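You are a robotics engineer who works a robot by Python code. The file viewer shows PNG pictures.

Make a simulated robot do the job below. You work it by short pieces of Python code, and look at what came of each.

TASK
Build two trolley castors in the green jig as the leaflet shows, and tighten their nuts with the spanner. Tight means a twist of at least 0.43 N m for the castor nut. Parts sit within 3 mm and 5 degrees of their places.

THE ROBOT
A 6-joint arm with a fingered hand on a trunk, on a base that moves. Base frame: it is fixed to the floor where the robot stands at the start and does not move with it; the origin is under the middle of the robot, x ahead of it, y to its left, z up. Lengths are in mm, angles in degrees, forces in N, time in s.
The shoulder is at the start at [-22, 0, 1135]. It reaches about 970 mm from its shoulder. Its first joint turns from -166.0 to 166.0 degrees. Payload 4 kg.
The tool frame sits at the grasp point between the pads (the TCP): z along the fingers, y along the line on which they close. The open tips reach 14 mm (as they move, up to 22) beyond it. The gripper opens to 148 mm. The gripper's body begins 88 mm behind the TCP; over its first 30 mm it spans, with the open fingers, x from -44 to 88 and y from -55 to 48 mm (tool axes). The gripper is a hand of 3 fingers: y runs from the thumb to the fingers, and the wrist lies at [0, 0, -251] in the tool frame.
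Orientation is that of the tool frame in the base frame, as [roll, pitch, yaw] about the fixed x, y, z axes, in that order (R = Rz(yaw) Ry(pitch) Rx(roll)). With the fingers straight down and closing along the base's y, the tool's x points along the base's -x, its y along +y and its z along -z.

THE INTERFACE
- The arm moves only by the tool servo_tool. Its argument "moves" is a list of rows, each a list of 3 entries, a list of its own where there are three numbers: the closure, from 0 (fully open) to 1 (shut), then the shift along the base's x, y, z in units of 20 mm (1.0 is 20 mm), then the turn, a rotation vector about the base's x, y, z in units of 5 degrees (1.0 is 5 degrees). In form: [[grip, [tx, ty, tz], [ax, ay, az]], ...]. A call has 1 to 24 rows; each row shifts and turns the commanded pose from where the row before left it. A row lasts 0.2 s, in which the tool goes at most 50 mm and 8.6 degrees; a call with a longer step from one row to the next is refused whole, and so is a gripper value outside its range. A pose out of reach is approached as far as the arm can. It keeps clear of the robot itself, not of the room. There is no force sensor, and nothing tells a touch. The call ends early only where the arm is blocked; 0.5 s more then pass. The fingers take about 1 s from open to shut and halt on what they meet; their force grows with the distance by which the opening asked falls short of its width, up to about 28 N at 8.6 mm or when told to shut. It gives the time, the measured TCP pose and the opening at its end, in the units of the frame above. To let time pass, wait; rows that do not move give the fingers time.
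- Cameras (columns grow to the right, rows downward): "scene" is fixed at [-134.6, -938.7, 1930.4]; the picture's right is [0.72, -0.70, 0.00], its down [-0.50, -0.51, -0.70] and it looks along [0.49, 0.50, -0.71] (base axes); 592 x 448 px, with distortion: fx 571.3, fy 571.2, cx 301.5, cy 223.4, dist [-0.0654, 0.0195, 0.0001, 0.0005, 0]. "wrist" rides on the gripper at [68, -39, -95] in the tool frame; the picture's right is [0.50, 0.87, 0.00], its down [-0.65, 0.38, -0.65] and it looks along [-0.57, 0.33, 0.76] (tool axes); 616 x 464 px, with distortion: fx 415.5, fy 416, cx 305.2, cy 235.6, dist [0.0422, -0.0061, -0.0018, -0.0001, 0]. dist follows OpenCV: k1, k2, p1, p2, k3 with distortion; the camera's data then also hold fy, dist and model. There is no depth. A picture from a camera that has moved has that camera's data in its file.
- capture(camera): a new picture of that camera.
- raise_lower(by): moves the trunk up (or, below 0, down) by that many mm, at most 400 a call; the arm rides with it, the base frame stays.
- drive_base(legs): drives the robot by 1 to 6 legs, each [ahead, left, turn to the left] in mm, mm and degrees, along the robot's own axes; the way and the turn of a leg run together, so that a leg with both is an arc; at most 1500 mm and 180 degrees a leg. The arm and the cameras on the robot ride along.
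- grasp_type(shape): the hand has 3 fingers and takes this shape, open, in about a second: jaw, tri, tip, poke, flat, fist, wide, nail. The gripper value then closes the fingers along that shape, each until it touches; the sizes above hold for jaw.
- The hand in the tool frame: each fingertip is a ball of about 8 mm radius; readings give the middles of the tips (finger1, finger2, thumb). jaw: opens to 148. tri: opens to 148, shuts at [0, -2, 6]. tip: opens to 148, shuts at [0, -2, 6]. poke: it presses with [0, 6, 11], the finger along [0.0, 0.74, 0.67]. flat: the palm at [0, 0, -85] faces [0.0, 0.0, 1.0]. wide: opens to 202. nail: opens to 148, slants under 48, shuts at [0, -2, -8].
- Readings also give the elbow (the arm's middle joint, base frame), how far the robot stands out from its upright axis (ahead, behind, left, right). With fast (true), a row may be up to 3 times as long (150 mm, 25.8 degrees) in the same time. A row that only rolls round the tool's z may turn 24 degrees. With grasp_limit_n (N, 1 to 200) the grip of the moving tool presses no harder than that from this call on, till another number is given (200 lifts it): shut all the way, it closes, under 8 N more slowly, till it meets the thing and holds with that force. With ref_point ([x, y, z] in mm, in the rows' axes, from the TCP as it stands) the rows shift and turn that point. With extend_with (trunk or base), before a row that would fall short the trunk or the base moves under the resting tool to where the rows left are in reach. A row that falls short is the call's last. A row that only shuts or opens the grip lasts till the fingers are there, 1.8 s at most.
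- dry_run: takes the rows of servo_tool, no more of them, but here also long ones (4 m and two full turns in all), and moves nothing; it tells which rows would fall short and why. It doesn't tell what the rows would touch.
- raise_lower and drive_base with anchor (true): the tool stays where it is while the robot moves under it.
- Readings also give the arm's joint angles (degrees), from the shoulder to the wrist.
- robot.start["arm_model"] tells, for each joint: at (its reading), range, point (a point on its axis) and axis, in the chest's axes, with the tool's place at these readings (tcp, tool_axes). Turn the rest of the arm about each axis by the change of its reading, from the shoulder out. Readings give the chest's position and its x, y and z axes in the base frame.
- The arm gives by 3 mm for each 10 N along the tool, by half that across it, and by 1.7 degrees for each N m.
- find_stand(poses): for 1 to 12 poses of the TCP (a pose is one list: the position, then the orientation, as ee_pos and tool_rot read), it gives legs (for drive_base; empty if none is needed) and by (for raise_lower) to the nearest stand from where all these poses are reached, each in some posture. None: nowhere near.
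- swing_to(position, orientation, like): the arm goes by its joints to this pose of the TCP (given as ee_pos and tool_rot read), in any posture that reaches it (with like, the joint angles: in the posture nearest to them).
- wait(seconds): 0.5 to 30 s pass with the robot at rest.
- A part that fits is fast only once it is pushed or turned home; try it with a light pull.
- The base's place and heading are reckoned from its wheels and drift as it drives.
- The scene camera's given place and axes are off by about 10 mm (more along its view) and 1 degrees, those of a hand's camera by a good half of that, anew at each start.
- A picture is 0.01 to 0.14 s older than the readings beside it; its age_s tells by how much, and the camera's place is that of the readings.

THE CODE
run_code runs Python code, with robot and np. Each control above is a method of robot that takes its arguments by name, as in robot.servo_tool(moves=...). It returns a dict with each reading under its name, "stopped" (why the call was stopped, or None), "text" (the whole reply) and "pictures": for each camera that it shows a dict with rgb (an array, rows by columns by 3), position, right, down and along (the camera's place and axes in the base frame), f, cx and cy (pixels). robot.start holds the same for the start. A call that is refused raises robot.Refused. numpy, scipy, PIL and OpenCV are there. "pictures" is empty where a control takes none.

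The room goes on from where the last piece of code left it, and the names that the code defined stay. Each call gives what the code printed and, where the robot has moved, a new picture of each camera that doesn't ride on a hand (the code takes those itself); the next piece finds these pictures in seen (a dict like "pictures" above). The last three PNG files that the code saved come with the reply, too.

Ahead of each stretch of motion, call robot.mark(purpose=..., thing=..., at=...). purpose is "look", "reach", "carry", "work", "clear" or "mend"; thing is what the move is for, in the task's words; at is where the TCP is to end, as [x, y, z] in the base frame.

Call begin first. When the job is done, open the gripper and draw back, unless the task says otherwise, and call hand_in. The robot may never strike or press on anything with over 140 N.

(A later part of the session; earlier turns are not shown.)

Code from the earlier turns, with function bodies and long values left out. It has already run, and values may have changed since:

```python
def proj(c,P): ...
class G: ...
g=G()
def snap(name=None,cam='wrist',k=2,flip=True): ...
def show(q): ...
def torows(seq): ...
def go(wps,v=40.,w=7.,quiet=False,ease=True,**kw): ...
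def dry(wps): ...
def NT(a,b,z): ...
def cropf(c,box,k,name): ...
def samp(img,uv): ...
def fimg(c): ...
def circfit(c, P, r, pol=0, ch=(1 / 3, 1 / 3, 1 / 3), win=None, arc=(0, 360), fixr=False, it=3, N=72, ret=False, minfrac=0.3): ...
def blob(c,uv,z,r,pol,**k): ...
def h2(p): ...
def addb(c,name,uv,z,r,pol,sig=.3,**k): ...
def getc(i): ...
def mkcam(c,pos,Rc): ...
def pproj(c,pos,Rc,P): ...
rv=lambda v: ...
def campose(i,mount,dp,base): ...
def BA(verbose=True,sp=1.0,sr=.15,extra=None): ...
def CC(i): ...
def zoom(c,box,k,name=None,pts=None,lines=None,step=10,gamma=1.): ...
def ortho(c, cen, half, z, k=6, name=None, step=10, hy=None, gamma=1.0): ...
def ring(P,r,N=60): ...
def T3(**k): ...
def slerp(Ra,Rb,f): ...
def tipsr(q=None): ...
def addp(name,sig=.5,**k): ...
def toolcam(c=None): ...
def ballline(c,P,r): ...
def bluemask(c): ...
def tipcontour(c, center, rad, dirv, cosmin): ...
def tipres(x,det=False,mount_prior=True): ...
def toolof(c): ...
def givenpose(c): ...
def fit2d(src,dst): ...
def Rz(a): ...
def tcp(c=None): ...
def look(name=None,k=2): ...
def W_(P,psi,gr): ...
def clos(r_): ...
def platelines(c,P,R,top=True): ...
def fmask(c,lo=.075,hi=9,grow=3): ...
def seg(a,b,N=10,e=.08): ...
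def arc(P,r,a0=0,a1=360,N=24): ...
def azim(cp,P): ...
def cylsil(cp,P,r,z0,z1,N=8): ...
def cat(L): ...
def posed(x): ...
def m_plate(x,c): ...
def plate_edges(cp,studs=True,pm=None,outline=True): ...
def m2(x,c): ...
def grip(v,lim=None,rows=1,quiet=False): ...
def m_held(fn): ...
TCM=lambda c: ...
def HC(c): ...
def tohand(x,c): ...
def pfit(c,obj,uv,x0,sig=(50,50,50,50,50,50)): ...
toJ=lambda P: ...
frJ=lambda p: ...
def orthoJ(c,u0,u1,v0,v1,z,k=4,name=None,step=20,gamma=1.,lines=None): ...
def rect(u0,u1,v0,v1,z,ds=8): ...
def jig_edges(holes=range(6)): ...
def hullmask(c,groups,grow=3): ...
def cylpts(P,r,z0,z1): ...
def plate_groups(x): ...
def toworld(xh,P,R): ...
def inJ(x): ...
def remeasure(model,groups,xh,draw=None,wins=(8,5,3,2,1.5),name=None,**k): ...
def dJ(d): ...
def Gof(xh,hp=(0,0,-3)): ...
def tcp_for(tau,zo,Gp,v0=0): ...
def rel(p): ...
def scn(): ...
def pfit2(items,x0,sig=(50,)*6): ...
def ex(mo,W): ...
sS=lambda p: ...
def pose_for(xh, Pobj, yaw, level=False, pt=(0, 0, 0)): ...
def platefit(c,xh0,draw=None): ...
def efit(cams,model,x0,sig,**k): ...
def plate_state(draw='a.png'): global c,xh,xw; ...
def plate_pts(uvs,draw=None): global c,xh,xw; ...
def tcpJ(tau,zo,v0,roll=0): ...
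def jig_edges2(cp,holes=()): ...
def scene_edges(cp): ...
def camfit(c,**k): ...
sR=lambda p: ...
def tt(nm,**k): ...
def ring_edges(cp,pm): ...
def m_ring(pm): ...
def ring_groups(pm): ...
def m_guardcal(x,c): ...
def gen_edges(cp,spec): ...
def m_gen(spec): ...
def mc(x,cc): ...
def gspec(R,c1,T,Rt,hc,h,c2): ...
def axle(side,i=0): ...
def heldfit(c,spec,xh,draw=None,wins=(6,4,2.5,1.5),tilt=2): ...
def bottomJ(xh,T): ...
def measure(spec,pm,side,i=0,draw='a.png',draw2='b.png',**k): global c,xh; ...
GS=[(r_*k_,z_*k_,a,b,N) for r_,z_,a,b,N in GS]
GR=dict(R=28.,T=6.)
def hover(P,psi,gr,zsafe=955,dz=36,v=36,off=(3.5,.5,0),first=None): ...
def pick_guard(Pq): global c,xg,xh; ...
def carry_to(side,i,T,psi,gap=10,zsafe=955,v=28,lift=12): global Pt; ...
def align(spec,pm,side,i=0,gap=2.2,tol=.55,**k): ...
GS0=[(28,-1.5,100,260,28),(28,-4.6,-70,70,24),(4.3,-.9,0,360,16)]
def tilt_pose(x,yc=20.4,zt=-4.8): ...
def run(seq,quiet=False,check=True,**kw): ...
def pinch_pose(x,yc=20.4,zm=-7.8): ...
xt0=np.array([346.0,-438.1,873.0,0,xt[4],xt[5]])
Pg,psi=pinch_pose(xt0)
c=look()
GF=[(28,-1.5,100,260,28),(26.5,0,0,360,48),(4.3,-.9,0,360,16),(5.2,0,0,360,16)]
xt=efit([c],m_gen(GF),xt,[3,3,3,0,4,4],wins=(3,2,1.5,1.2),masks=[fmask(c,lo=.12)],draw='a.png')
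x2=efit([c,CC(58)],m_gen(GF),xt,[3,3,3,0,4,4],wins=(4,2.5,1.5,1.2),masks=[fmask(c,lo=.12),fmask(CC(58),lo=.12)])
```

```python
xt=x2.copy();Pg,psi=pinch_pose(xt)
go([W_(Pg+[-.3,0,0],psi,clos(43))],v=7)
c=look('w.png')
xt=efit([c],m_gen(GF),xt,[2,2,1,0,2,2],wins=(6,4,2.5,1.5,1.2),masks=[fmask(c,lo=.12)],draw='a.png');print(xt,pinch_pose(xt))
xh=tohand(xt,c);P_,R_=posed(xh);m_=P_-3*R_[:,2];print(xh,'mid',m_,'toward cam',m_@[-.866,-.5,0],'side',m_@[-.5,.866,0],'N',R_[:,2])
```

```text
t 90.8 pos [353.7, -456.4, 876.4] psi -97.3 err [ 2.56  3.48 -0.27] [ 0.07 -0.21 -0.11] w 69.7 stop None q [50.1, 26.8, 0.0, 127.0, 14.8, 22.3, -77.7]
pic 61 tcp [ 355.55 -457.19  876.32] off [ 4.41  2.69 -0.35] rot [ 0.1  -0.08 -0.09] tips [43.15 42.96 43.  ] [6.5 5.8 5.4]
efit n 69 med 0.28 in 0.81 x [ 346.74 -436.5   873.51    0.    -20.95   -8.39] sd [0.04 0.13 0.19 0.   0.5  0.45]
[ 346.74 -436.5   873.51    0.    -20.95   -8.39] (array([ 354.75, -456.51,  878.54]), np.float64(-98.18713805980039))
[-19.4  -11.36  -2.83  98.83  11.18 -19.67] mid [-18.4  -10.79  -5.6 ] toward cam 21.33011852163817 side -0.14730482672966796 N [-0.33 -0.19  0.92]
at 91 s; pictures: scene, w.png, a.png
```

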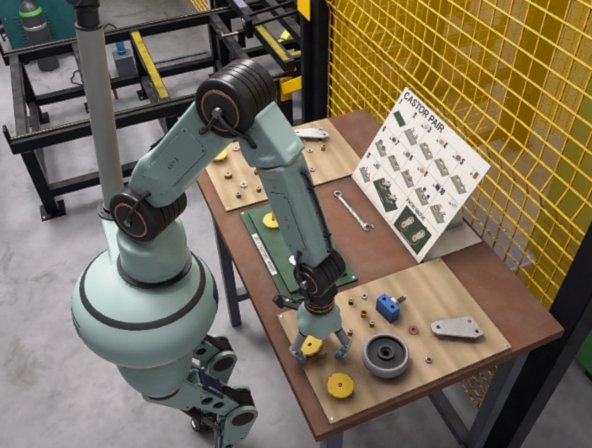

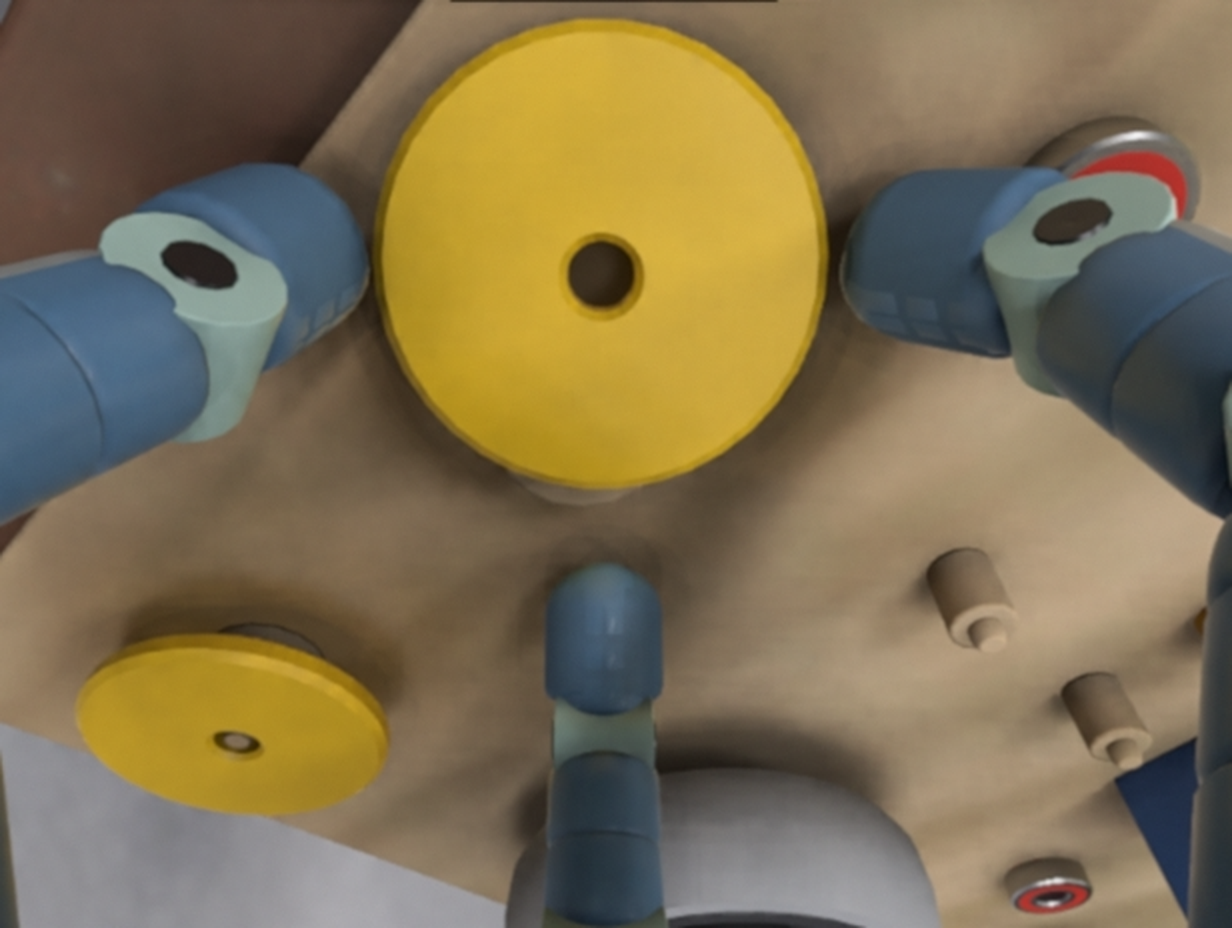

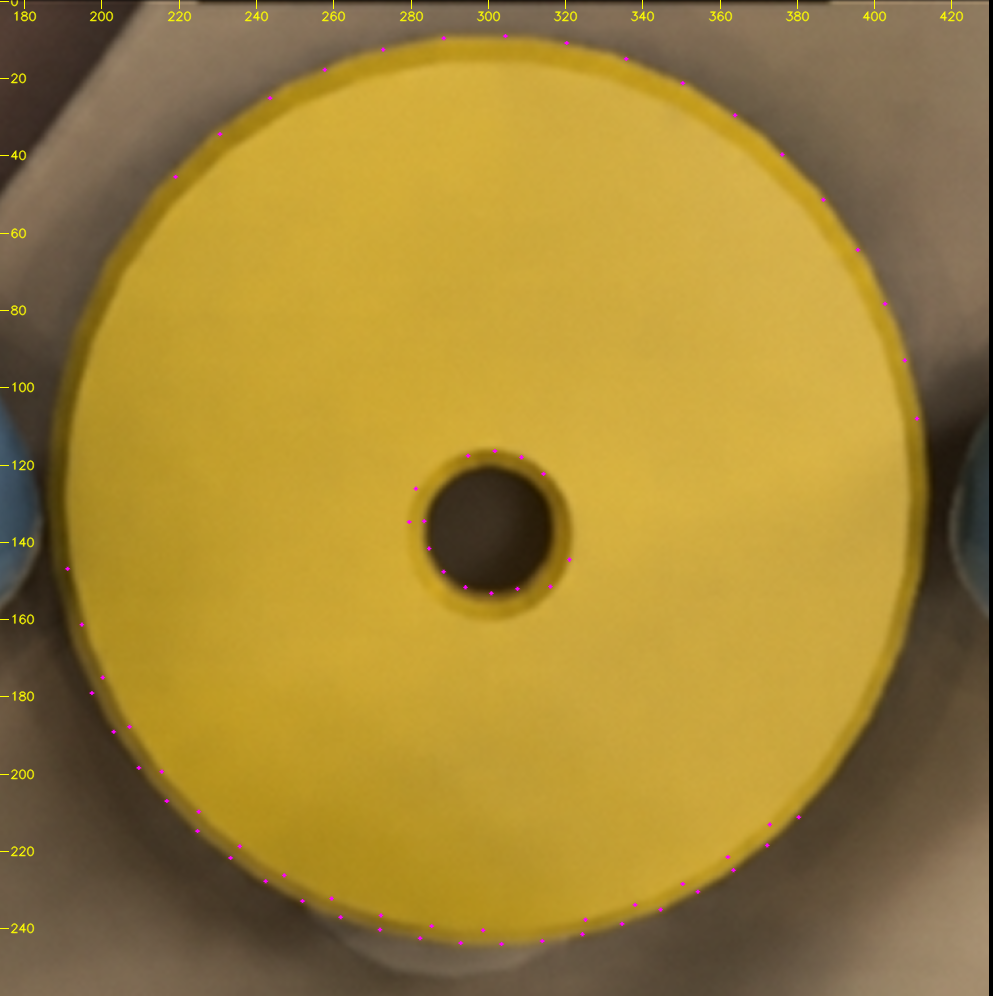

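```python
GF=[(28,-1.5,100,260,28),(28,-4.6,-60,60,20),(26.5,0,0,360,48),(4.3,-.9,0,360,16),(5.2,0,0,360,16)]
def midh(xh,h=3):
    P_,R_=posed(xh);m_=P_-h*R_[:,2];print('mid',m_,'toward cam %.2f side %.2f'%(m_@[-.866,-.5,0],m_@[-.5,.866,0]),'N',R_[:,2],'tilt %.1f'%np.degrees(np.arccos(R_[2,2])))
for st in (x2,x2+[0,0,-1,0,0,0]):
    xt=efit([c],m_gen(GF),st,[2,2,2,0,2,2],wins=(3,2.5,2,1.5,1.2),masks=[fmask(c,lo=.12)],draw='a.png');print(xt,g.score)
    xh=tohand(xt,c);midh(xh)
```

```text
efit n 100 med 0.13 in 0.98 x [ 347.21 -438.18  871.89    0.    -19.94   -8.4 ] sd [0.03 0.03 0.06 0.   0.26 0.26]
[ 347.21 -438.18  871.89    0.    -19.94   -8.4 ] 686.8904
mid [-16.84 -10.12  -7.24] toward cam 19.64 side -0.34 N [-0.32 -0.19  0.93] tilt 21.7
efit n 73 med 0.33 in 0.82 x [ 346.54 -436.58  873.3     0.    -21.49   -9.2 ] sd [0.03 0.1  0.19 0.   0.38 0.37]
[ 346.54 -436.58  873.3     0.    -21.49   -9.2 ] 608.8268
mid [-18.28 -10.94  -5.8 ] toward cam 21.30 side -0.34 N [-0.34 -0.21  0.92] tilt 23.4
at 91 s; pictures: a.png
```

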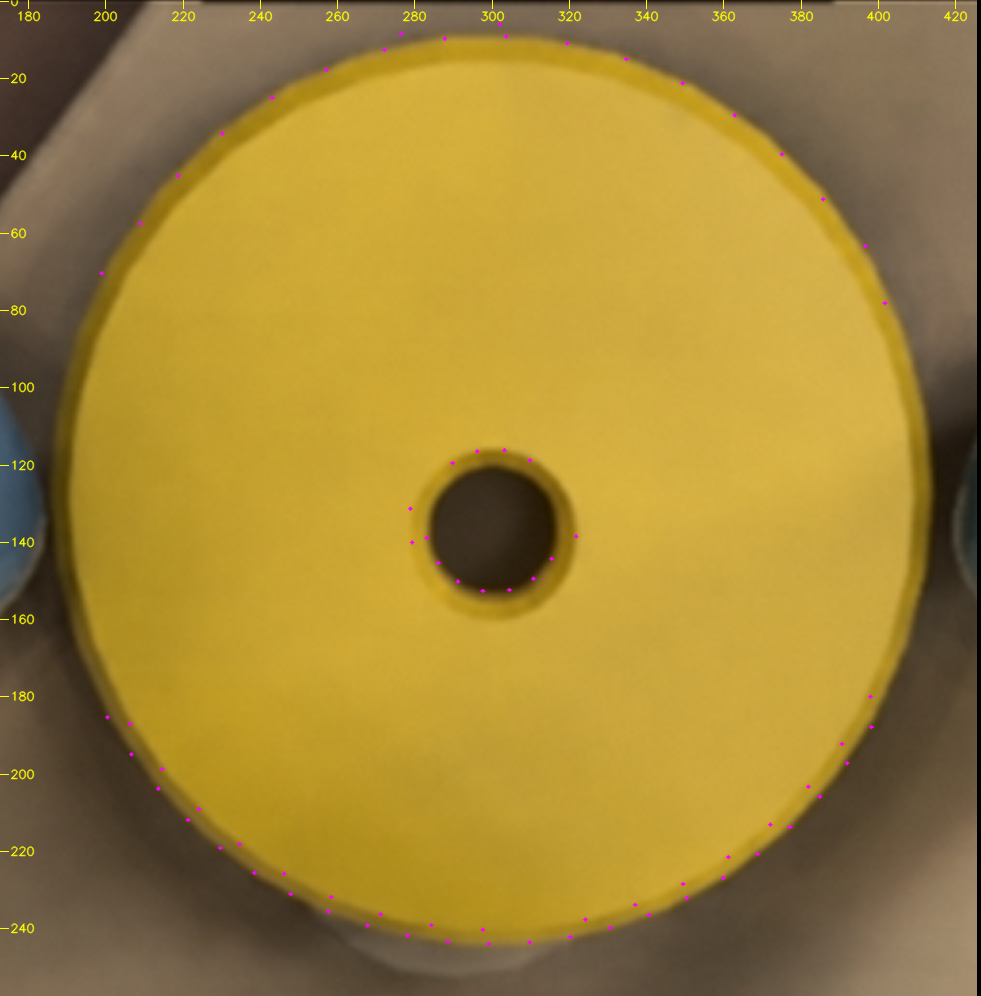

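```python
xt=efit([c],m_gen(GF),x2,[2,2,2,0,2,2],wins=(3,2.5,2,1.5,1.2),masks=[fmask(c,lo=.12)]);xh=tohand(xt,c)
run([(g.P+[0,0,.6],g.R,g.grip)]);grip(clos(35),5)
def hfit(c,spec,xh,draw='a.png',wins=(4,3,2,1.5,1.2),sig=(2,2,2,0,3,3),starts=None,lo=.12,mask=None):
    best=None;mk=fmask(c,lo=lo) if mask is None else fmask(c,lo=lo)|mask
    for d in starts or [(0,0,0),(1,.6,-1.2),(-1,-.6,1.2),(1,.6,1),(-1,-.6,-1)]:
        x=efit([HC(c)],m_gen(spec),np.array(xh)+[*d,0,0,0],list(sig),wins=wins,masks=[mk],verbose=False)
        if best is None or g.score>best[0]: best=(g.score,x)
    return efit([HC(c)],m_gen(spec),best[1],list(sig),wins=(2,1.5,1.2),masks=[mk],draw=draw)
c=look('w.png');xh=hfit(c,GF,xh);midh(xh)
```

```text
efit n 100 med 0.13 in 0.98 x [ 347.21 -438.18  871.89    0.    -19.94   -8.4 ] sd [0.03 0.03 0.06 0.   0.26 0.26]
t 91.3 pos [352.8, -457.6, 877.0] psi -97.3 err [ 1.66  2.28 -0.27] [ 0.07 -0.21 -0.11] w 69.7 stop None q [50.3, 26.9, 0.0, 127.0, 14.9, 22.3, -77.9]
t 92.4 pos [352.9, -457.6, 876.9] psi -97.3 err [ 1.76  2.28 -0.37] [-0.03 -0.2  -0.11] w 57.5 stop None q [50.2, 26.9, 0.0, 127.0, 14.9, 22.3, -77.8]
pic 62 tcp [ 354.   -458.45  877.12] off [ 2.86  1.43 -0.15] rot [ 0.   -0.06 -0.1 ] tips [38.41 29.41 36.9 ] [6.1 3.7 6.1]
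efit n 63 med 0.31 in 0.79 x [-18.49  -9.89  -1.49  98.76  11.34 -20.61] sd [0.22 0.1  0.42 0.   0.34 0.4 ]
mid [-17.45  -9.31  -4.24] toward cam 19.76 side 0.66 N [-0.35 -0.19  0.92] tilt 23.5
at 92 s; pictures: scene, w.png, a.png
```

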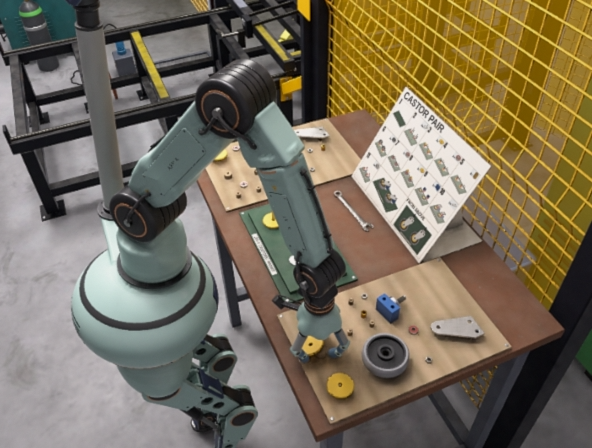

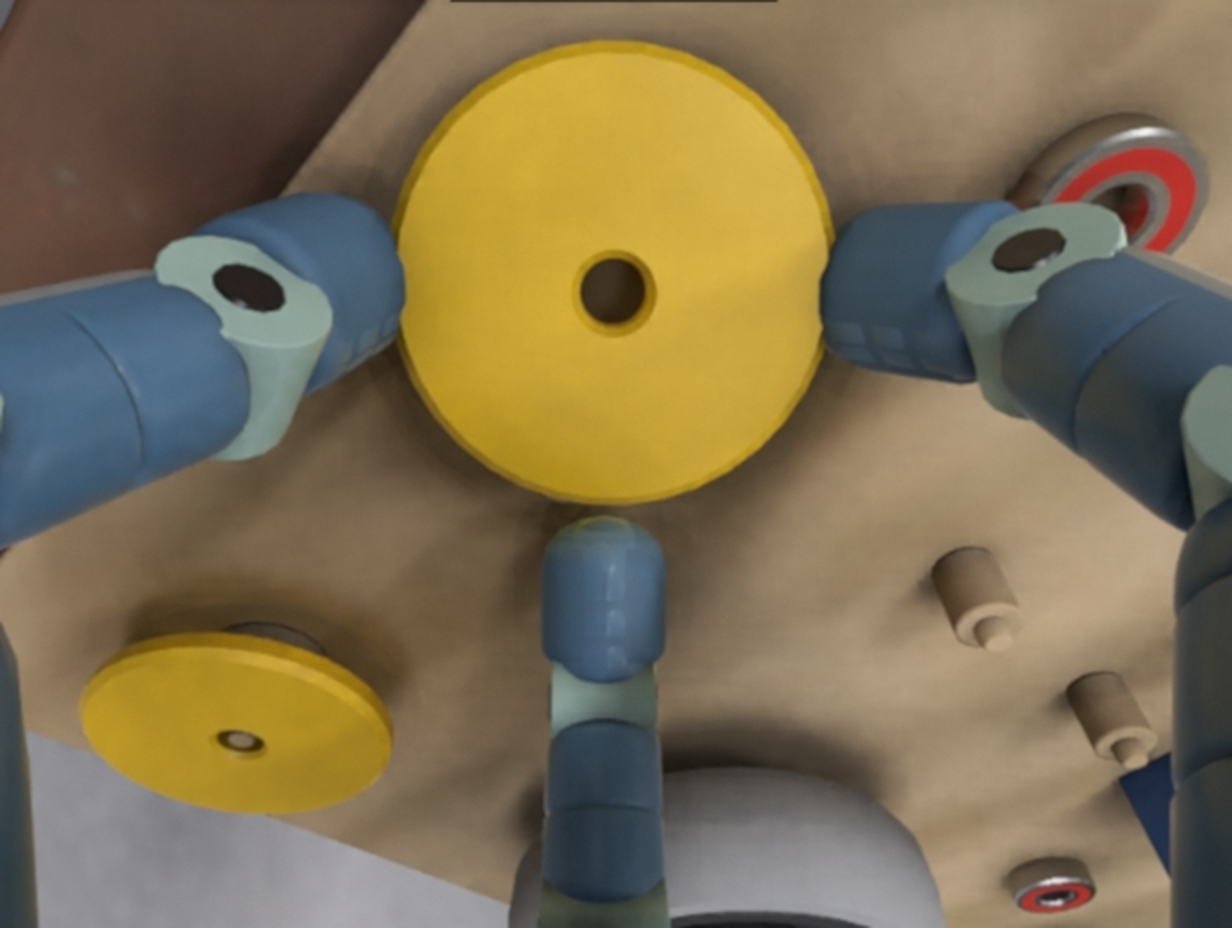

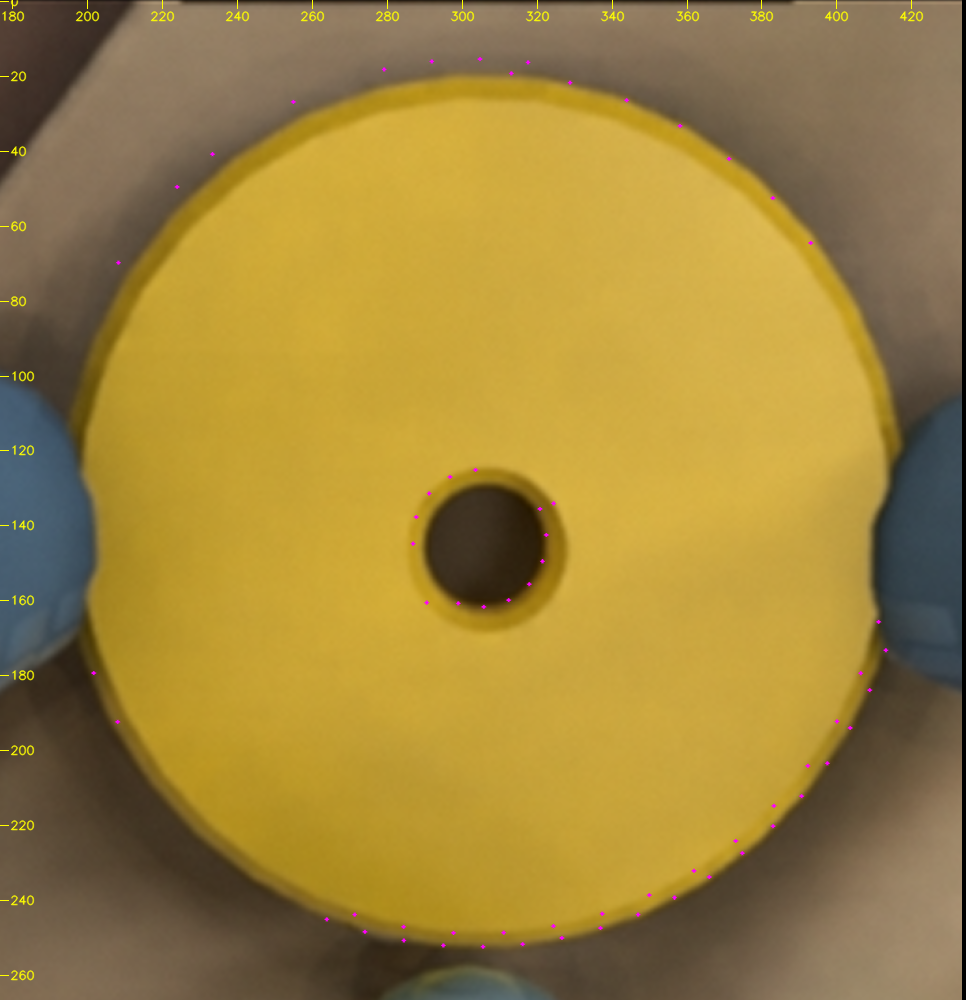

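```python
import time
def hfit(c,spec,xh,draw='a.png',wins=(6,4,2.5,1.5,1.2),sig=(2,2,2,0,3,3),n=24,sp=1.5,st=2.,lo=.12,mask=None,hand=True,model=None):
    best=None;mk=fmask(c,lo=lo) if mask is None else fmask(c,lo=lo)|mask;rs=np.random.RandomState(0);cam=HC(c) if hand else c;sig=np.array(sig,float);model=model or m_gen(spec)
    for i in range(n):
        d=rs.randn(6)*np.array([sp,sp,sp,st,st,st])*(sig>0)*(i>0)
        try: x=efit([cam],model,np.array(xh)+d,list(sig),wins=wins[(i%2):],masks=[mk],verbose=False)
        except Exception as e: continue
        if best is None or g.score>best[0]: best=(g.score,x)
    return efit([cam],model,best[1],list(sig),wins=(2,1.5,1.2),masks=[mk],draw=draw)
t0=time.time();xh=hfit(c,GF,[-16.5,-9,-4.5,98,11,-20]);midh(xh);print(time.time()-t0)
```

```text
efit n 91 med 0.12 in 0.96 x [-17.01  -8.41  -3.7   98.    10.61 -20.86] sd [0.03 0.04 0.07 0.   0.28 0.28]
mid [-15.95  -7.87  -6.45] toward cam 17.75 side 1.16 N [-0.35 -0.18  0.92] tilt 23.4
20.32347798347473
at 92 s; pictures: a.png
```

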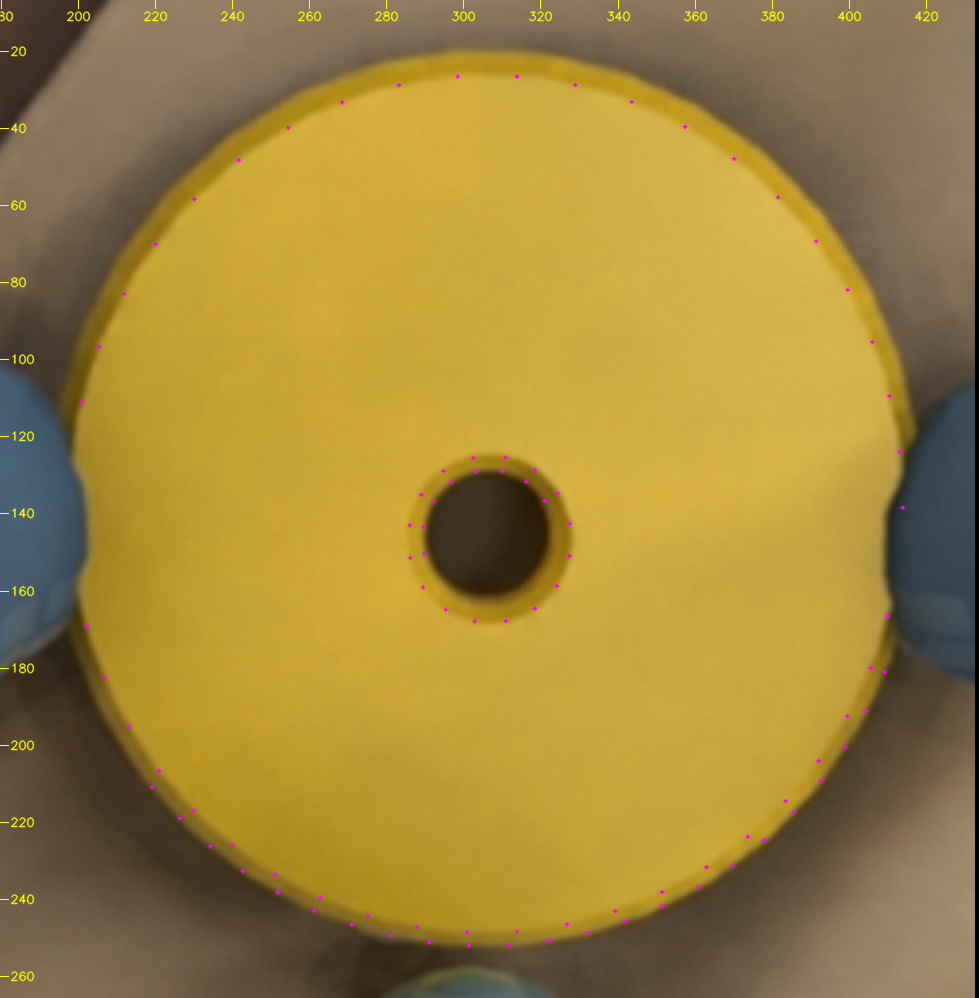

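```python
xh[3]=0
robot.mark(purpose='carry',thing='right yellow guard',at=[float(v) for v in frJ(axle('R')+[0,0,20])])
go([(g.P+[0,0,22],g.R,g.grip)],v=7)
c=look('w.png');xh=hfit(c,GF,xh,n=4,sp=.7,st=1);midh(xh)
for ps in (-126,-110,-20):
    for dz in (16,-25):
        P,R=pose_for(xh,frJ(axle('R')+[0,0,dz]),ps,level=True)
        tips=[toJ(P+R@np.array(t)) for t in g.last['fingertips']]
        print(ps,dz,P,np.round(tips,0).tolist());dry([W_(P,R,g.grip)])
```

```text
t 93.7 pos [354.3, -458.2, 899.7] psi -97.3 err [3.16 1.68 0.43] [-0.03 -0.2  -0.11] w 56.8 stop None q [50.5, 23.8, 0.0, 126.7, 13.1, 25.6, -76.2]
pic 63 tcp [ 354.54 -457.88  897.67] off [ 3.4  2.  -1.6] rot [ 0.08 -0.15 -0.03] tips [37.74 28.76 36.9 ] [6.2 4.  6.1]
efit n 98 med 0.23 in 0.84 x [-17.42  -8.96  -3.03   0.     9.89 -19.43] sd [0.03 0.04 0.07 0.   0.24 0.24]
mid [-16.43  -8.45  -5.81] toward cam 18.45 side 0.89 N [-0.33 -0.17  0.93] tilt 21.8
-126 16 [ 493.13 -259.05  941.95] [[32.0, 8.0, 75.0], [11.0, -43.0, 59.0], [-31.0, -8.0, 74.0]]
every row is in reach
fingertips at the last pose, as now bent (base frame): [[527.0, -244.0, 944.0], [489.0, -284.0, 928.0], [462.0, -237.0, 943.0]]
-126 -25 [ 493.13 -259.05  900.95] [[32.0, 8.0, 34.0], [11.0, -43.0, 18.0], [-31.0, -8.0, 33.0]]
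every row is in reach
fingertips at the last pose, as now bent (base frame): [[527.0, -244.0, 903.0], [489.0, -284.0, 887.0], [462.0, -237.0, 902.0]]
-110 16 [ 498.5  -259.13  941.95] [[28.0, 17.0, 75.0], [23.0, -38.0, 59.0], [-28.0, -17.0, 74.0]]
every row is in reach
fingertips at the last pose, as now bent (base frame): [[527.0, -235.0, 944.0], [501.0, -284.0, 928.0], [462.0, -246.0, 943.0]]
-110 -25 [ 498.5  -259.13  900.95] [[28.0, 17.0, 34.0], [23.0, -38.0, 18.0], [-28.0, -17.0, 33.0]]
every row is in reach
fingertips at the last pose, as now bent (base frame): [[527.0, -235.0, 903.0], [501.0, -284.0, 887.0], [462.0, -246.0, 902.0]]
-20 16 [ 515.23 -237.54  941.95] [[-16.0, 28.0, 75.0], [39.0, 23.0, 59.0], [17.0, -28.0, 74.0]]
every row is in reach
fingertips at the last pose, as now bent (base frame): [[490.0, -208.0, 944.0], [539.0, -234.0, 928.0], [500.0, -273.0, 943.0]]
-20 -25 [ 515.23 -237.54  900.95] [[-16.0, 28.0, 34.0], [39.0, 23.0, 18.0], [17.0, -28.0, 33.0]]
every row is in reach
fingertips at the last pose, as now bent (base frame): [[490.0, -208.0, 903.0], [539.0, -234.0, 887.0], [500.0, -273.0, 902.0]]
at 94 s; pictures: scene, w.png, a.png
```

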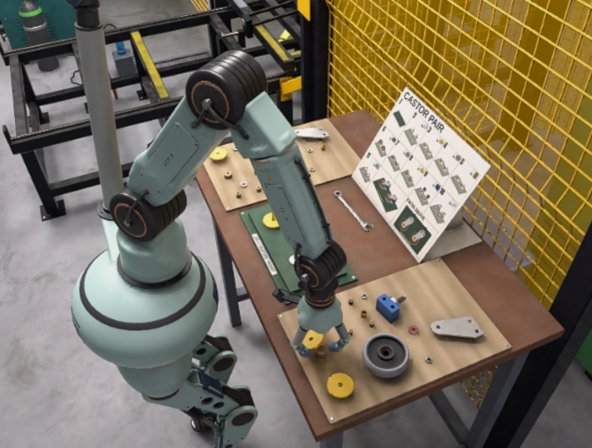

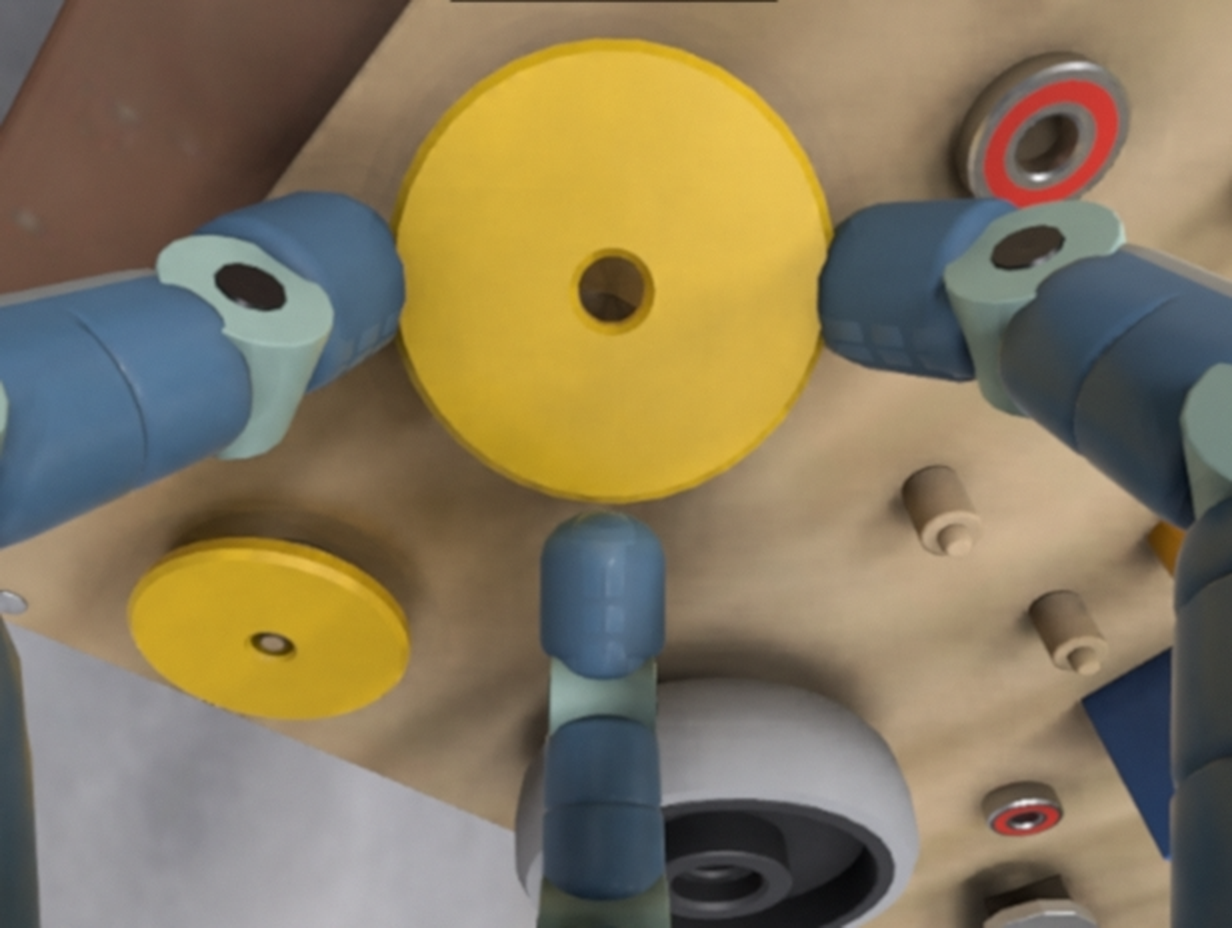

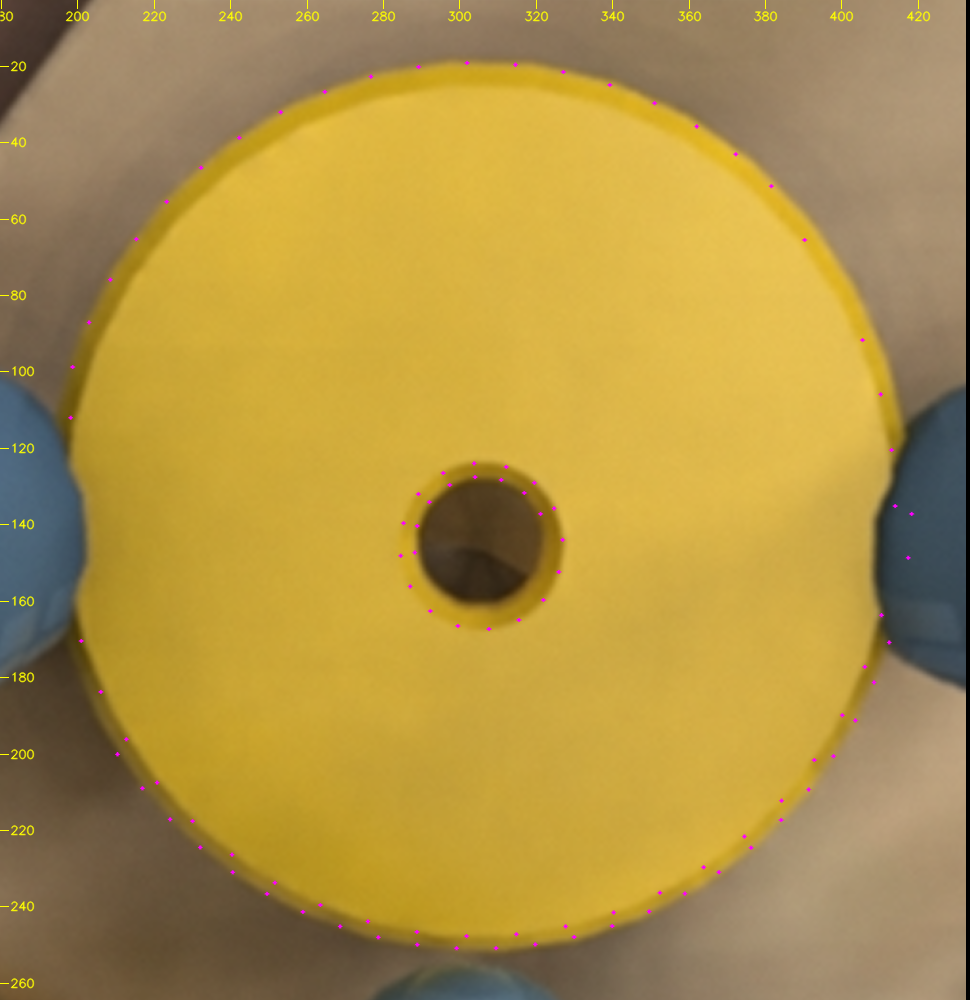

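```python
GF=[(28,-1.5,0,360,48),(26.5,0,0,360,48),(4.3,-.9,0,360,16),(5.2,0,0,360,16)]
xh=hfit(c,GF,[-17.01,-8.41,-3.7,0,10.61,-20.86],n=3,sp=.5,st=1,draw=None);midh(xh)
ps=-122
Pt,Rt=pose_for(xh,frJ(axle('R')+[0,0,6+11]),ps,level=True);g.off=np.array([3.3,.7,.5])
d=Pt[:2]-g.P[:2];u_=d/np.linalg.norm(d)
go([(np.r_[g.P[:2]+15*u_,930],slerp(g.R,Rt,.08),g.grip),(np.r_[g.P[:2]+70*u_,958],slerp(g.R,Rt,.35),g.grip),W_(np.r_[Pt[:2]-12*u_,956],Rt,g.grip),W_(Pt,Rt,g.grip)],v=24,w=5)
def meas(spec,pm,side,i=0,n=3,draw='a.png',draw2='b.png',lo=.12,name=None,sig=(2,2,2,0,3,3)):
    global c,xh
    c=look(name);xh=hfit(c,spec,xh,draw2,n=n,sp=.5,st=1,lo=lo,sig=sig);c=camfit(c,mask=hullmask(HC(c),ring_groups(pm)(xh)),draw=draw)
    xw=toworld(xh,*tcp());P_,R_=posed(xw);e=toJ(P_-pm['T']*R_[:,2])-axle(side,i);print('bottom - stud top',e,'tilt',xw[4:],'off',g.off,'xh',xh);return e
e=meas(GF,GR,'R')
```

```text
efit n 109 med 0.13 in 1.00 x [-17.04  -8.67  -3.88   0.    10.85 -20.72] sd [0.03 0.03 0.05 0.   0.26 0.26]
mid [-15.99  -8.12  -6.63] toward cam 17.91 side 0.96 N [-0.35 -0.18  0.92] tilt 23.4
t 96.8 pos [493.4, -256.6, 940.5] psi -122.3 err [ 2.3   3.09 -2.38] [ 0.01  0.16 -0.28] w 56.8 stop None q [25.2, 17.1, 0.0, 129.9, 28.0, 46.7, -37.5]
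pic 64 tcp [ 495.27 -257.76  941.01] off [ 4.16  1.93 -1.87] rot [ 0.1   0.11 -0.22] tips [37.56 28.76 36.9 ] [6.6 4.  6.1]
efit n 116 med 0.20 in 0.96 x [-17.3   -9.18  -3.96   0.    11.02 -20.65] sd [0.03 0.03 0.05 0.   0.29 0.26]
efit n 204 med 0.29 in 0.73 x [-0.46  1.31  0.23 -0.04  0.03 -0.  ] sd [0.18 0.16 0.11 0.05 0.04 0.03]
bottom - stud top [-0.95  2.78  9.  ] tilt [ 0.03 -0.02] off [ 3.64  3.17 -1.63] xh [-17.3   -9.18  -3.96   0.    11.02 -20.65]
at 97 s; pictures: scene, b.png, a.png
```

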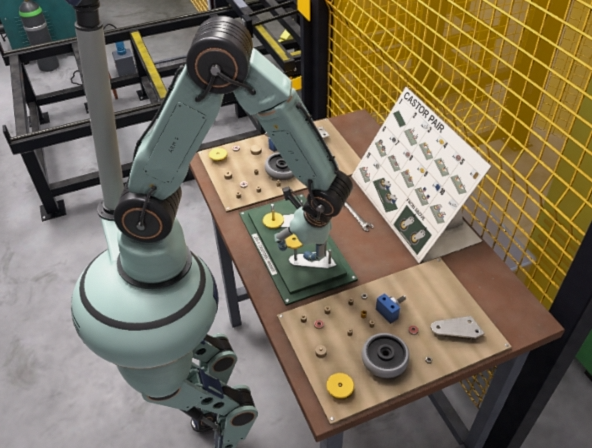

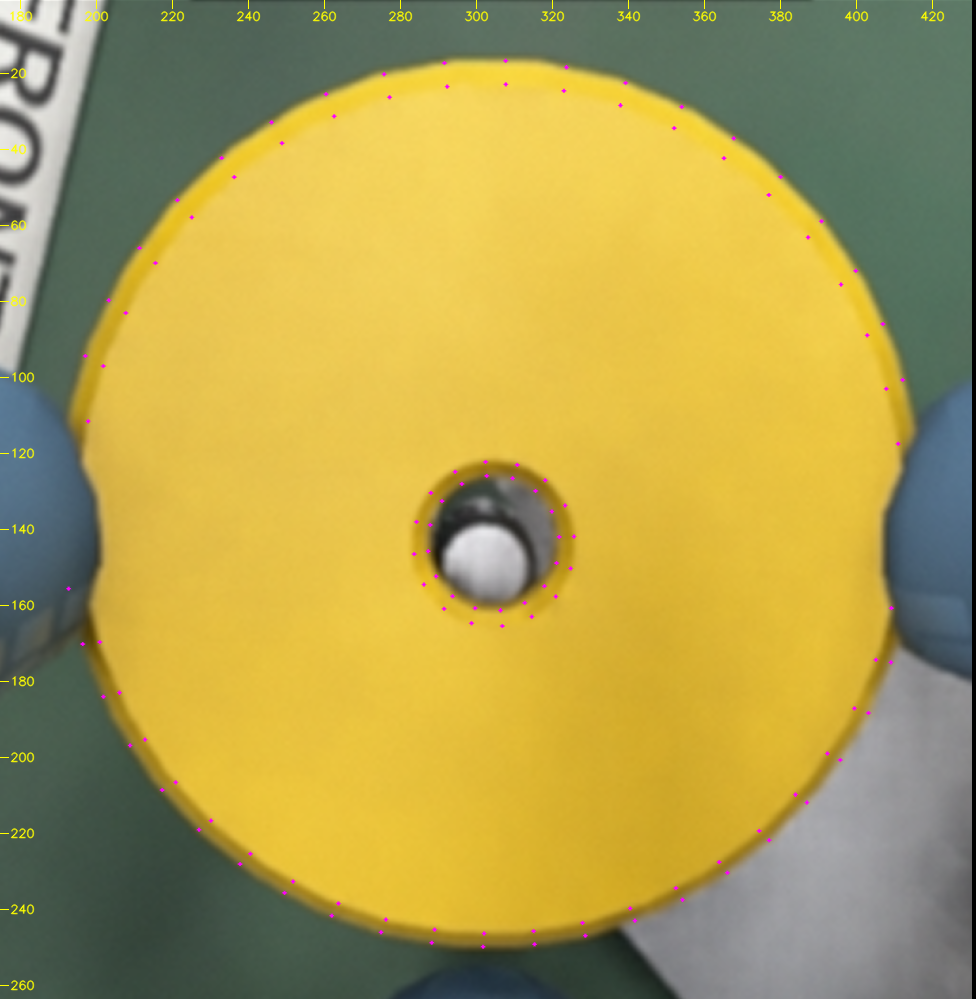

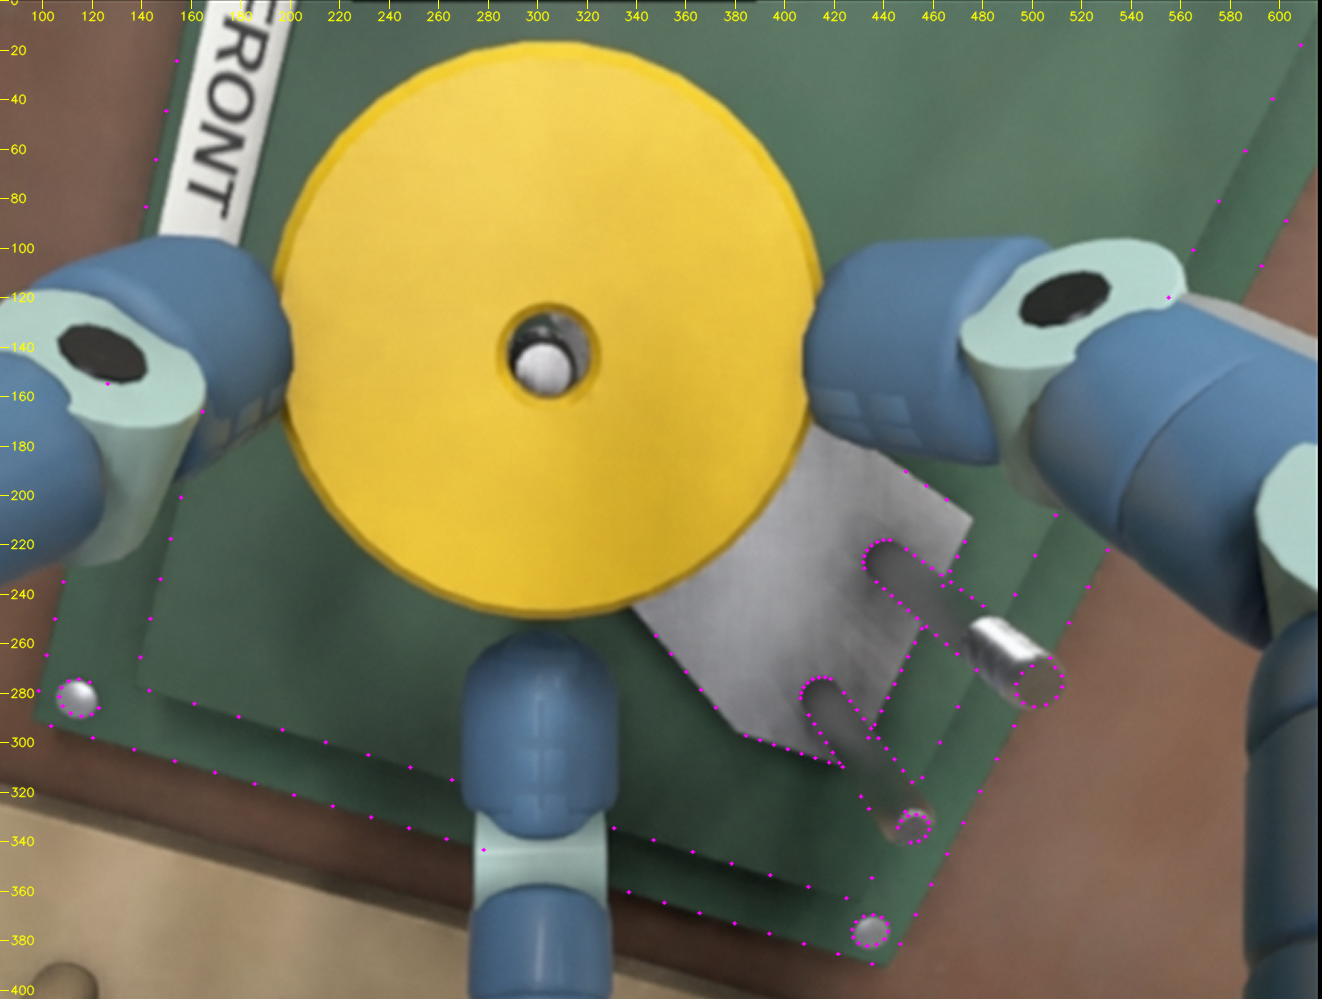

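```python
print(proj(c,frJ(axle('R'))))
go([(g.P+dJ([-e[0]-.4,-e[1],-(e[2]-2.2)]),g.R,g.grip)],v=4,ease=False)
e=meas(GF,GR,'R',draw=None);print(proj(c,frJ(axle('R'))))
```

```text
[[302.98 149.96]]
t 97.6 pos [493.9, -260.0, 935.6] psi -122.2 err [ 3.3   2.48 -0.49] [ 0.04  0.03 -0.21] w 56.8 stop None q [25.6, 18.2, 0.0, 129.6, 28.3, 46.0, -38.3]
pic 65 tcp [ 495.39 -259.02  934.95] off [ 4.79  3.46 -1.13] rot [ 0.02  0.06 -0.18] tips [37.56 28.76 36.9 ] [6.6 4.  6.1]
efit n 115 med 0.16 in 0.99 x [-17.28  -9.19  -3.94   0.    11.18 -20.49] sd [0.04 0.02 0.05 0.   0.26 0.27]
efit n 203 med 0.27 in 0.78 x [-0.65 -0.34 -0.31 -0.02 -0.02  0.01] sd [0.15 0.12 0.07 0.04 0.04 0.03]
bottom - stud top [0.13 0.11 2.4 ] tilt [ 0.03 -0.34] off [ 4.18  3.09 -1.43] xh [-17.28  -9.19  -3.94   0.    11.18 -20.49]
[[303.05 141.43]]
at 98 s; pictures: scene, b.png
```

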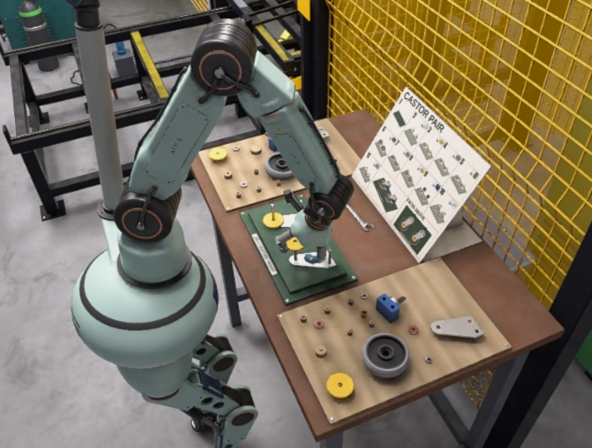

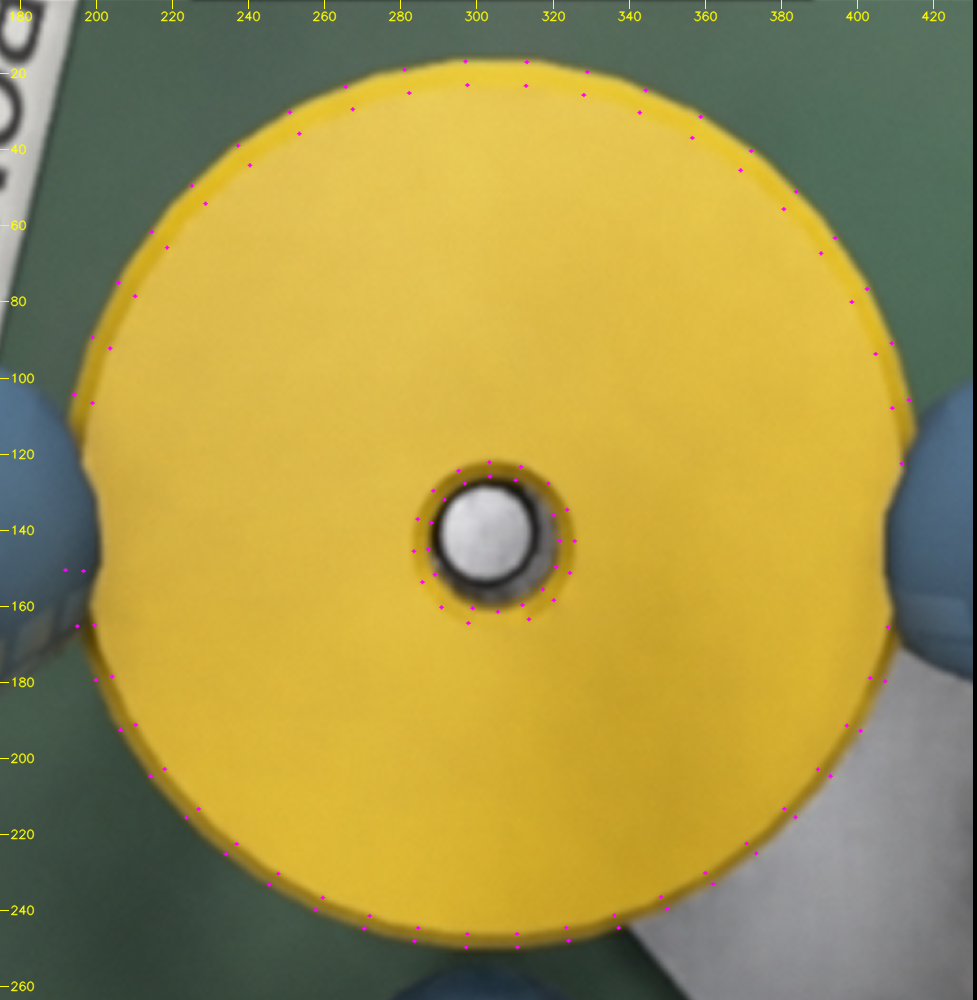

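```python
robot.mark(purpose='carry',thing='right yellow guard',at=[float(v) for v in g.P+g.off+[0,0,-32]])
go([(g.P+dJ([-.5,0,-11]),g.R,g.grip)],v=4,ease=False)
e=meas(GF,GR,'R',draw=None)
assert np.hypot(*e[:2])<1.2 and e[2]<-6
go([(g.P+dJ([-.6-e[0],-e[1],-29-e[2]]),g.R,g.grip)],v=7)
e=meas(GF,GR,'R',draw=None,name='w.png')
```

```text
t 98.6 pos [492.9, -260.0, 923.8] psi -122.2 err [ 2.77  2.3  -1.29] [ 0.04  0.03 -0.21] w 56.9 stop None q [25.6, 19.9, 0.0, 129.9, 29.2, 44.4, -39.7]
pic 66 tcp [ 493.9  -260.2   922.72] off [ 3.76  2.1  -2.37] rot [ 0.08  0.13 -0.27] tips [37.56 28.76 36.9 ] [6.6 4.  6.1]
efit n 115 med 0.15 in 0.97 x [-17.38  -9.23  -3.89   0.    11.43 -20.24] sd [0.02 0.04 0.07 0.   0.26 0.23]
efit n 202 med 0.28 in 0.74 x [-0.25  0.34  0.89 -0.04 -0.04  0.06] sd [0.14 0.11 0.07 0.03 0.04 0.03]
bottom - stud top [-0.6  -0.65 -8.53] tilt [ 0.14 -0.63] off [ 3.62  2.37 -1.46] xh [-17.38  -9.23  -3.89   0.    11.43 -20.24]
t 99.7 pos [493.3, -259.3, 904.1] psi -122.2 err [ 2.93  2.39 -0.51] [ 0.04  0.03 -0.21] w 57.2 stop None q [25.3, 23.0, 0.0, 130.0, 31.1, 41.5, -41.9]
pic 67 tcp [ 494.3  -258.92  901.8 ] off [ 3.93  2.77 -2.82] rot [ 0.12  0.1  -0.18] tips [39.43 28.76 36.9 ] [6.2 4.  6.1]
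efit n 108 med 0.13 in 0.93 x [-17.84  -9.41  -3.84   0.    11.67 -20.26] sd [0.03 0.05 0.08 0.   0.32 0.27]
efit n 188 med 0.26 in 0.80 x [ 0.04 -0.45  1.81 -0.06  0.03 -0.01] sd [0.13 0.09 0.06 0.03 0.03 0.03]
bottom - stud top [ -0.33   0.35 -28.28] tilt [ 0.01 -0.78] off [ 3.91  2.2  -0.98] xh [-17.84  -9.41  -3.84   0.    11.67 -20.26]
at 100 s; pictures: scene, w.png, b.png
```

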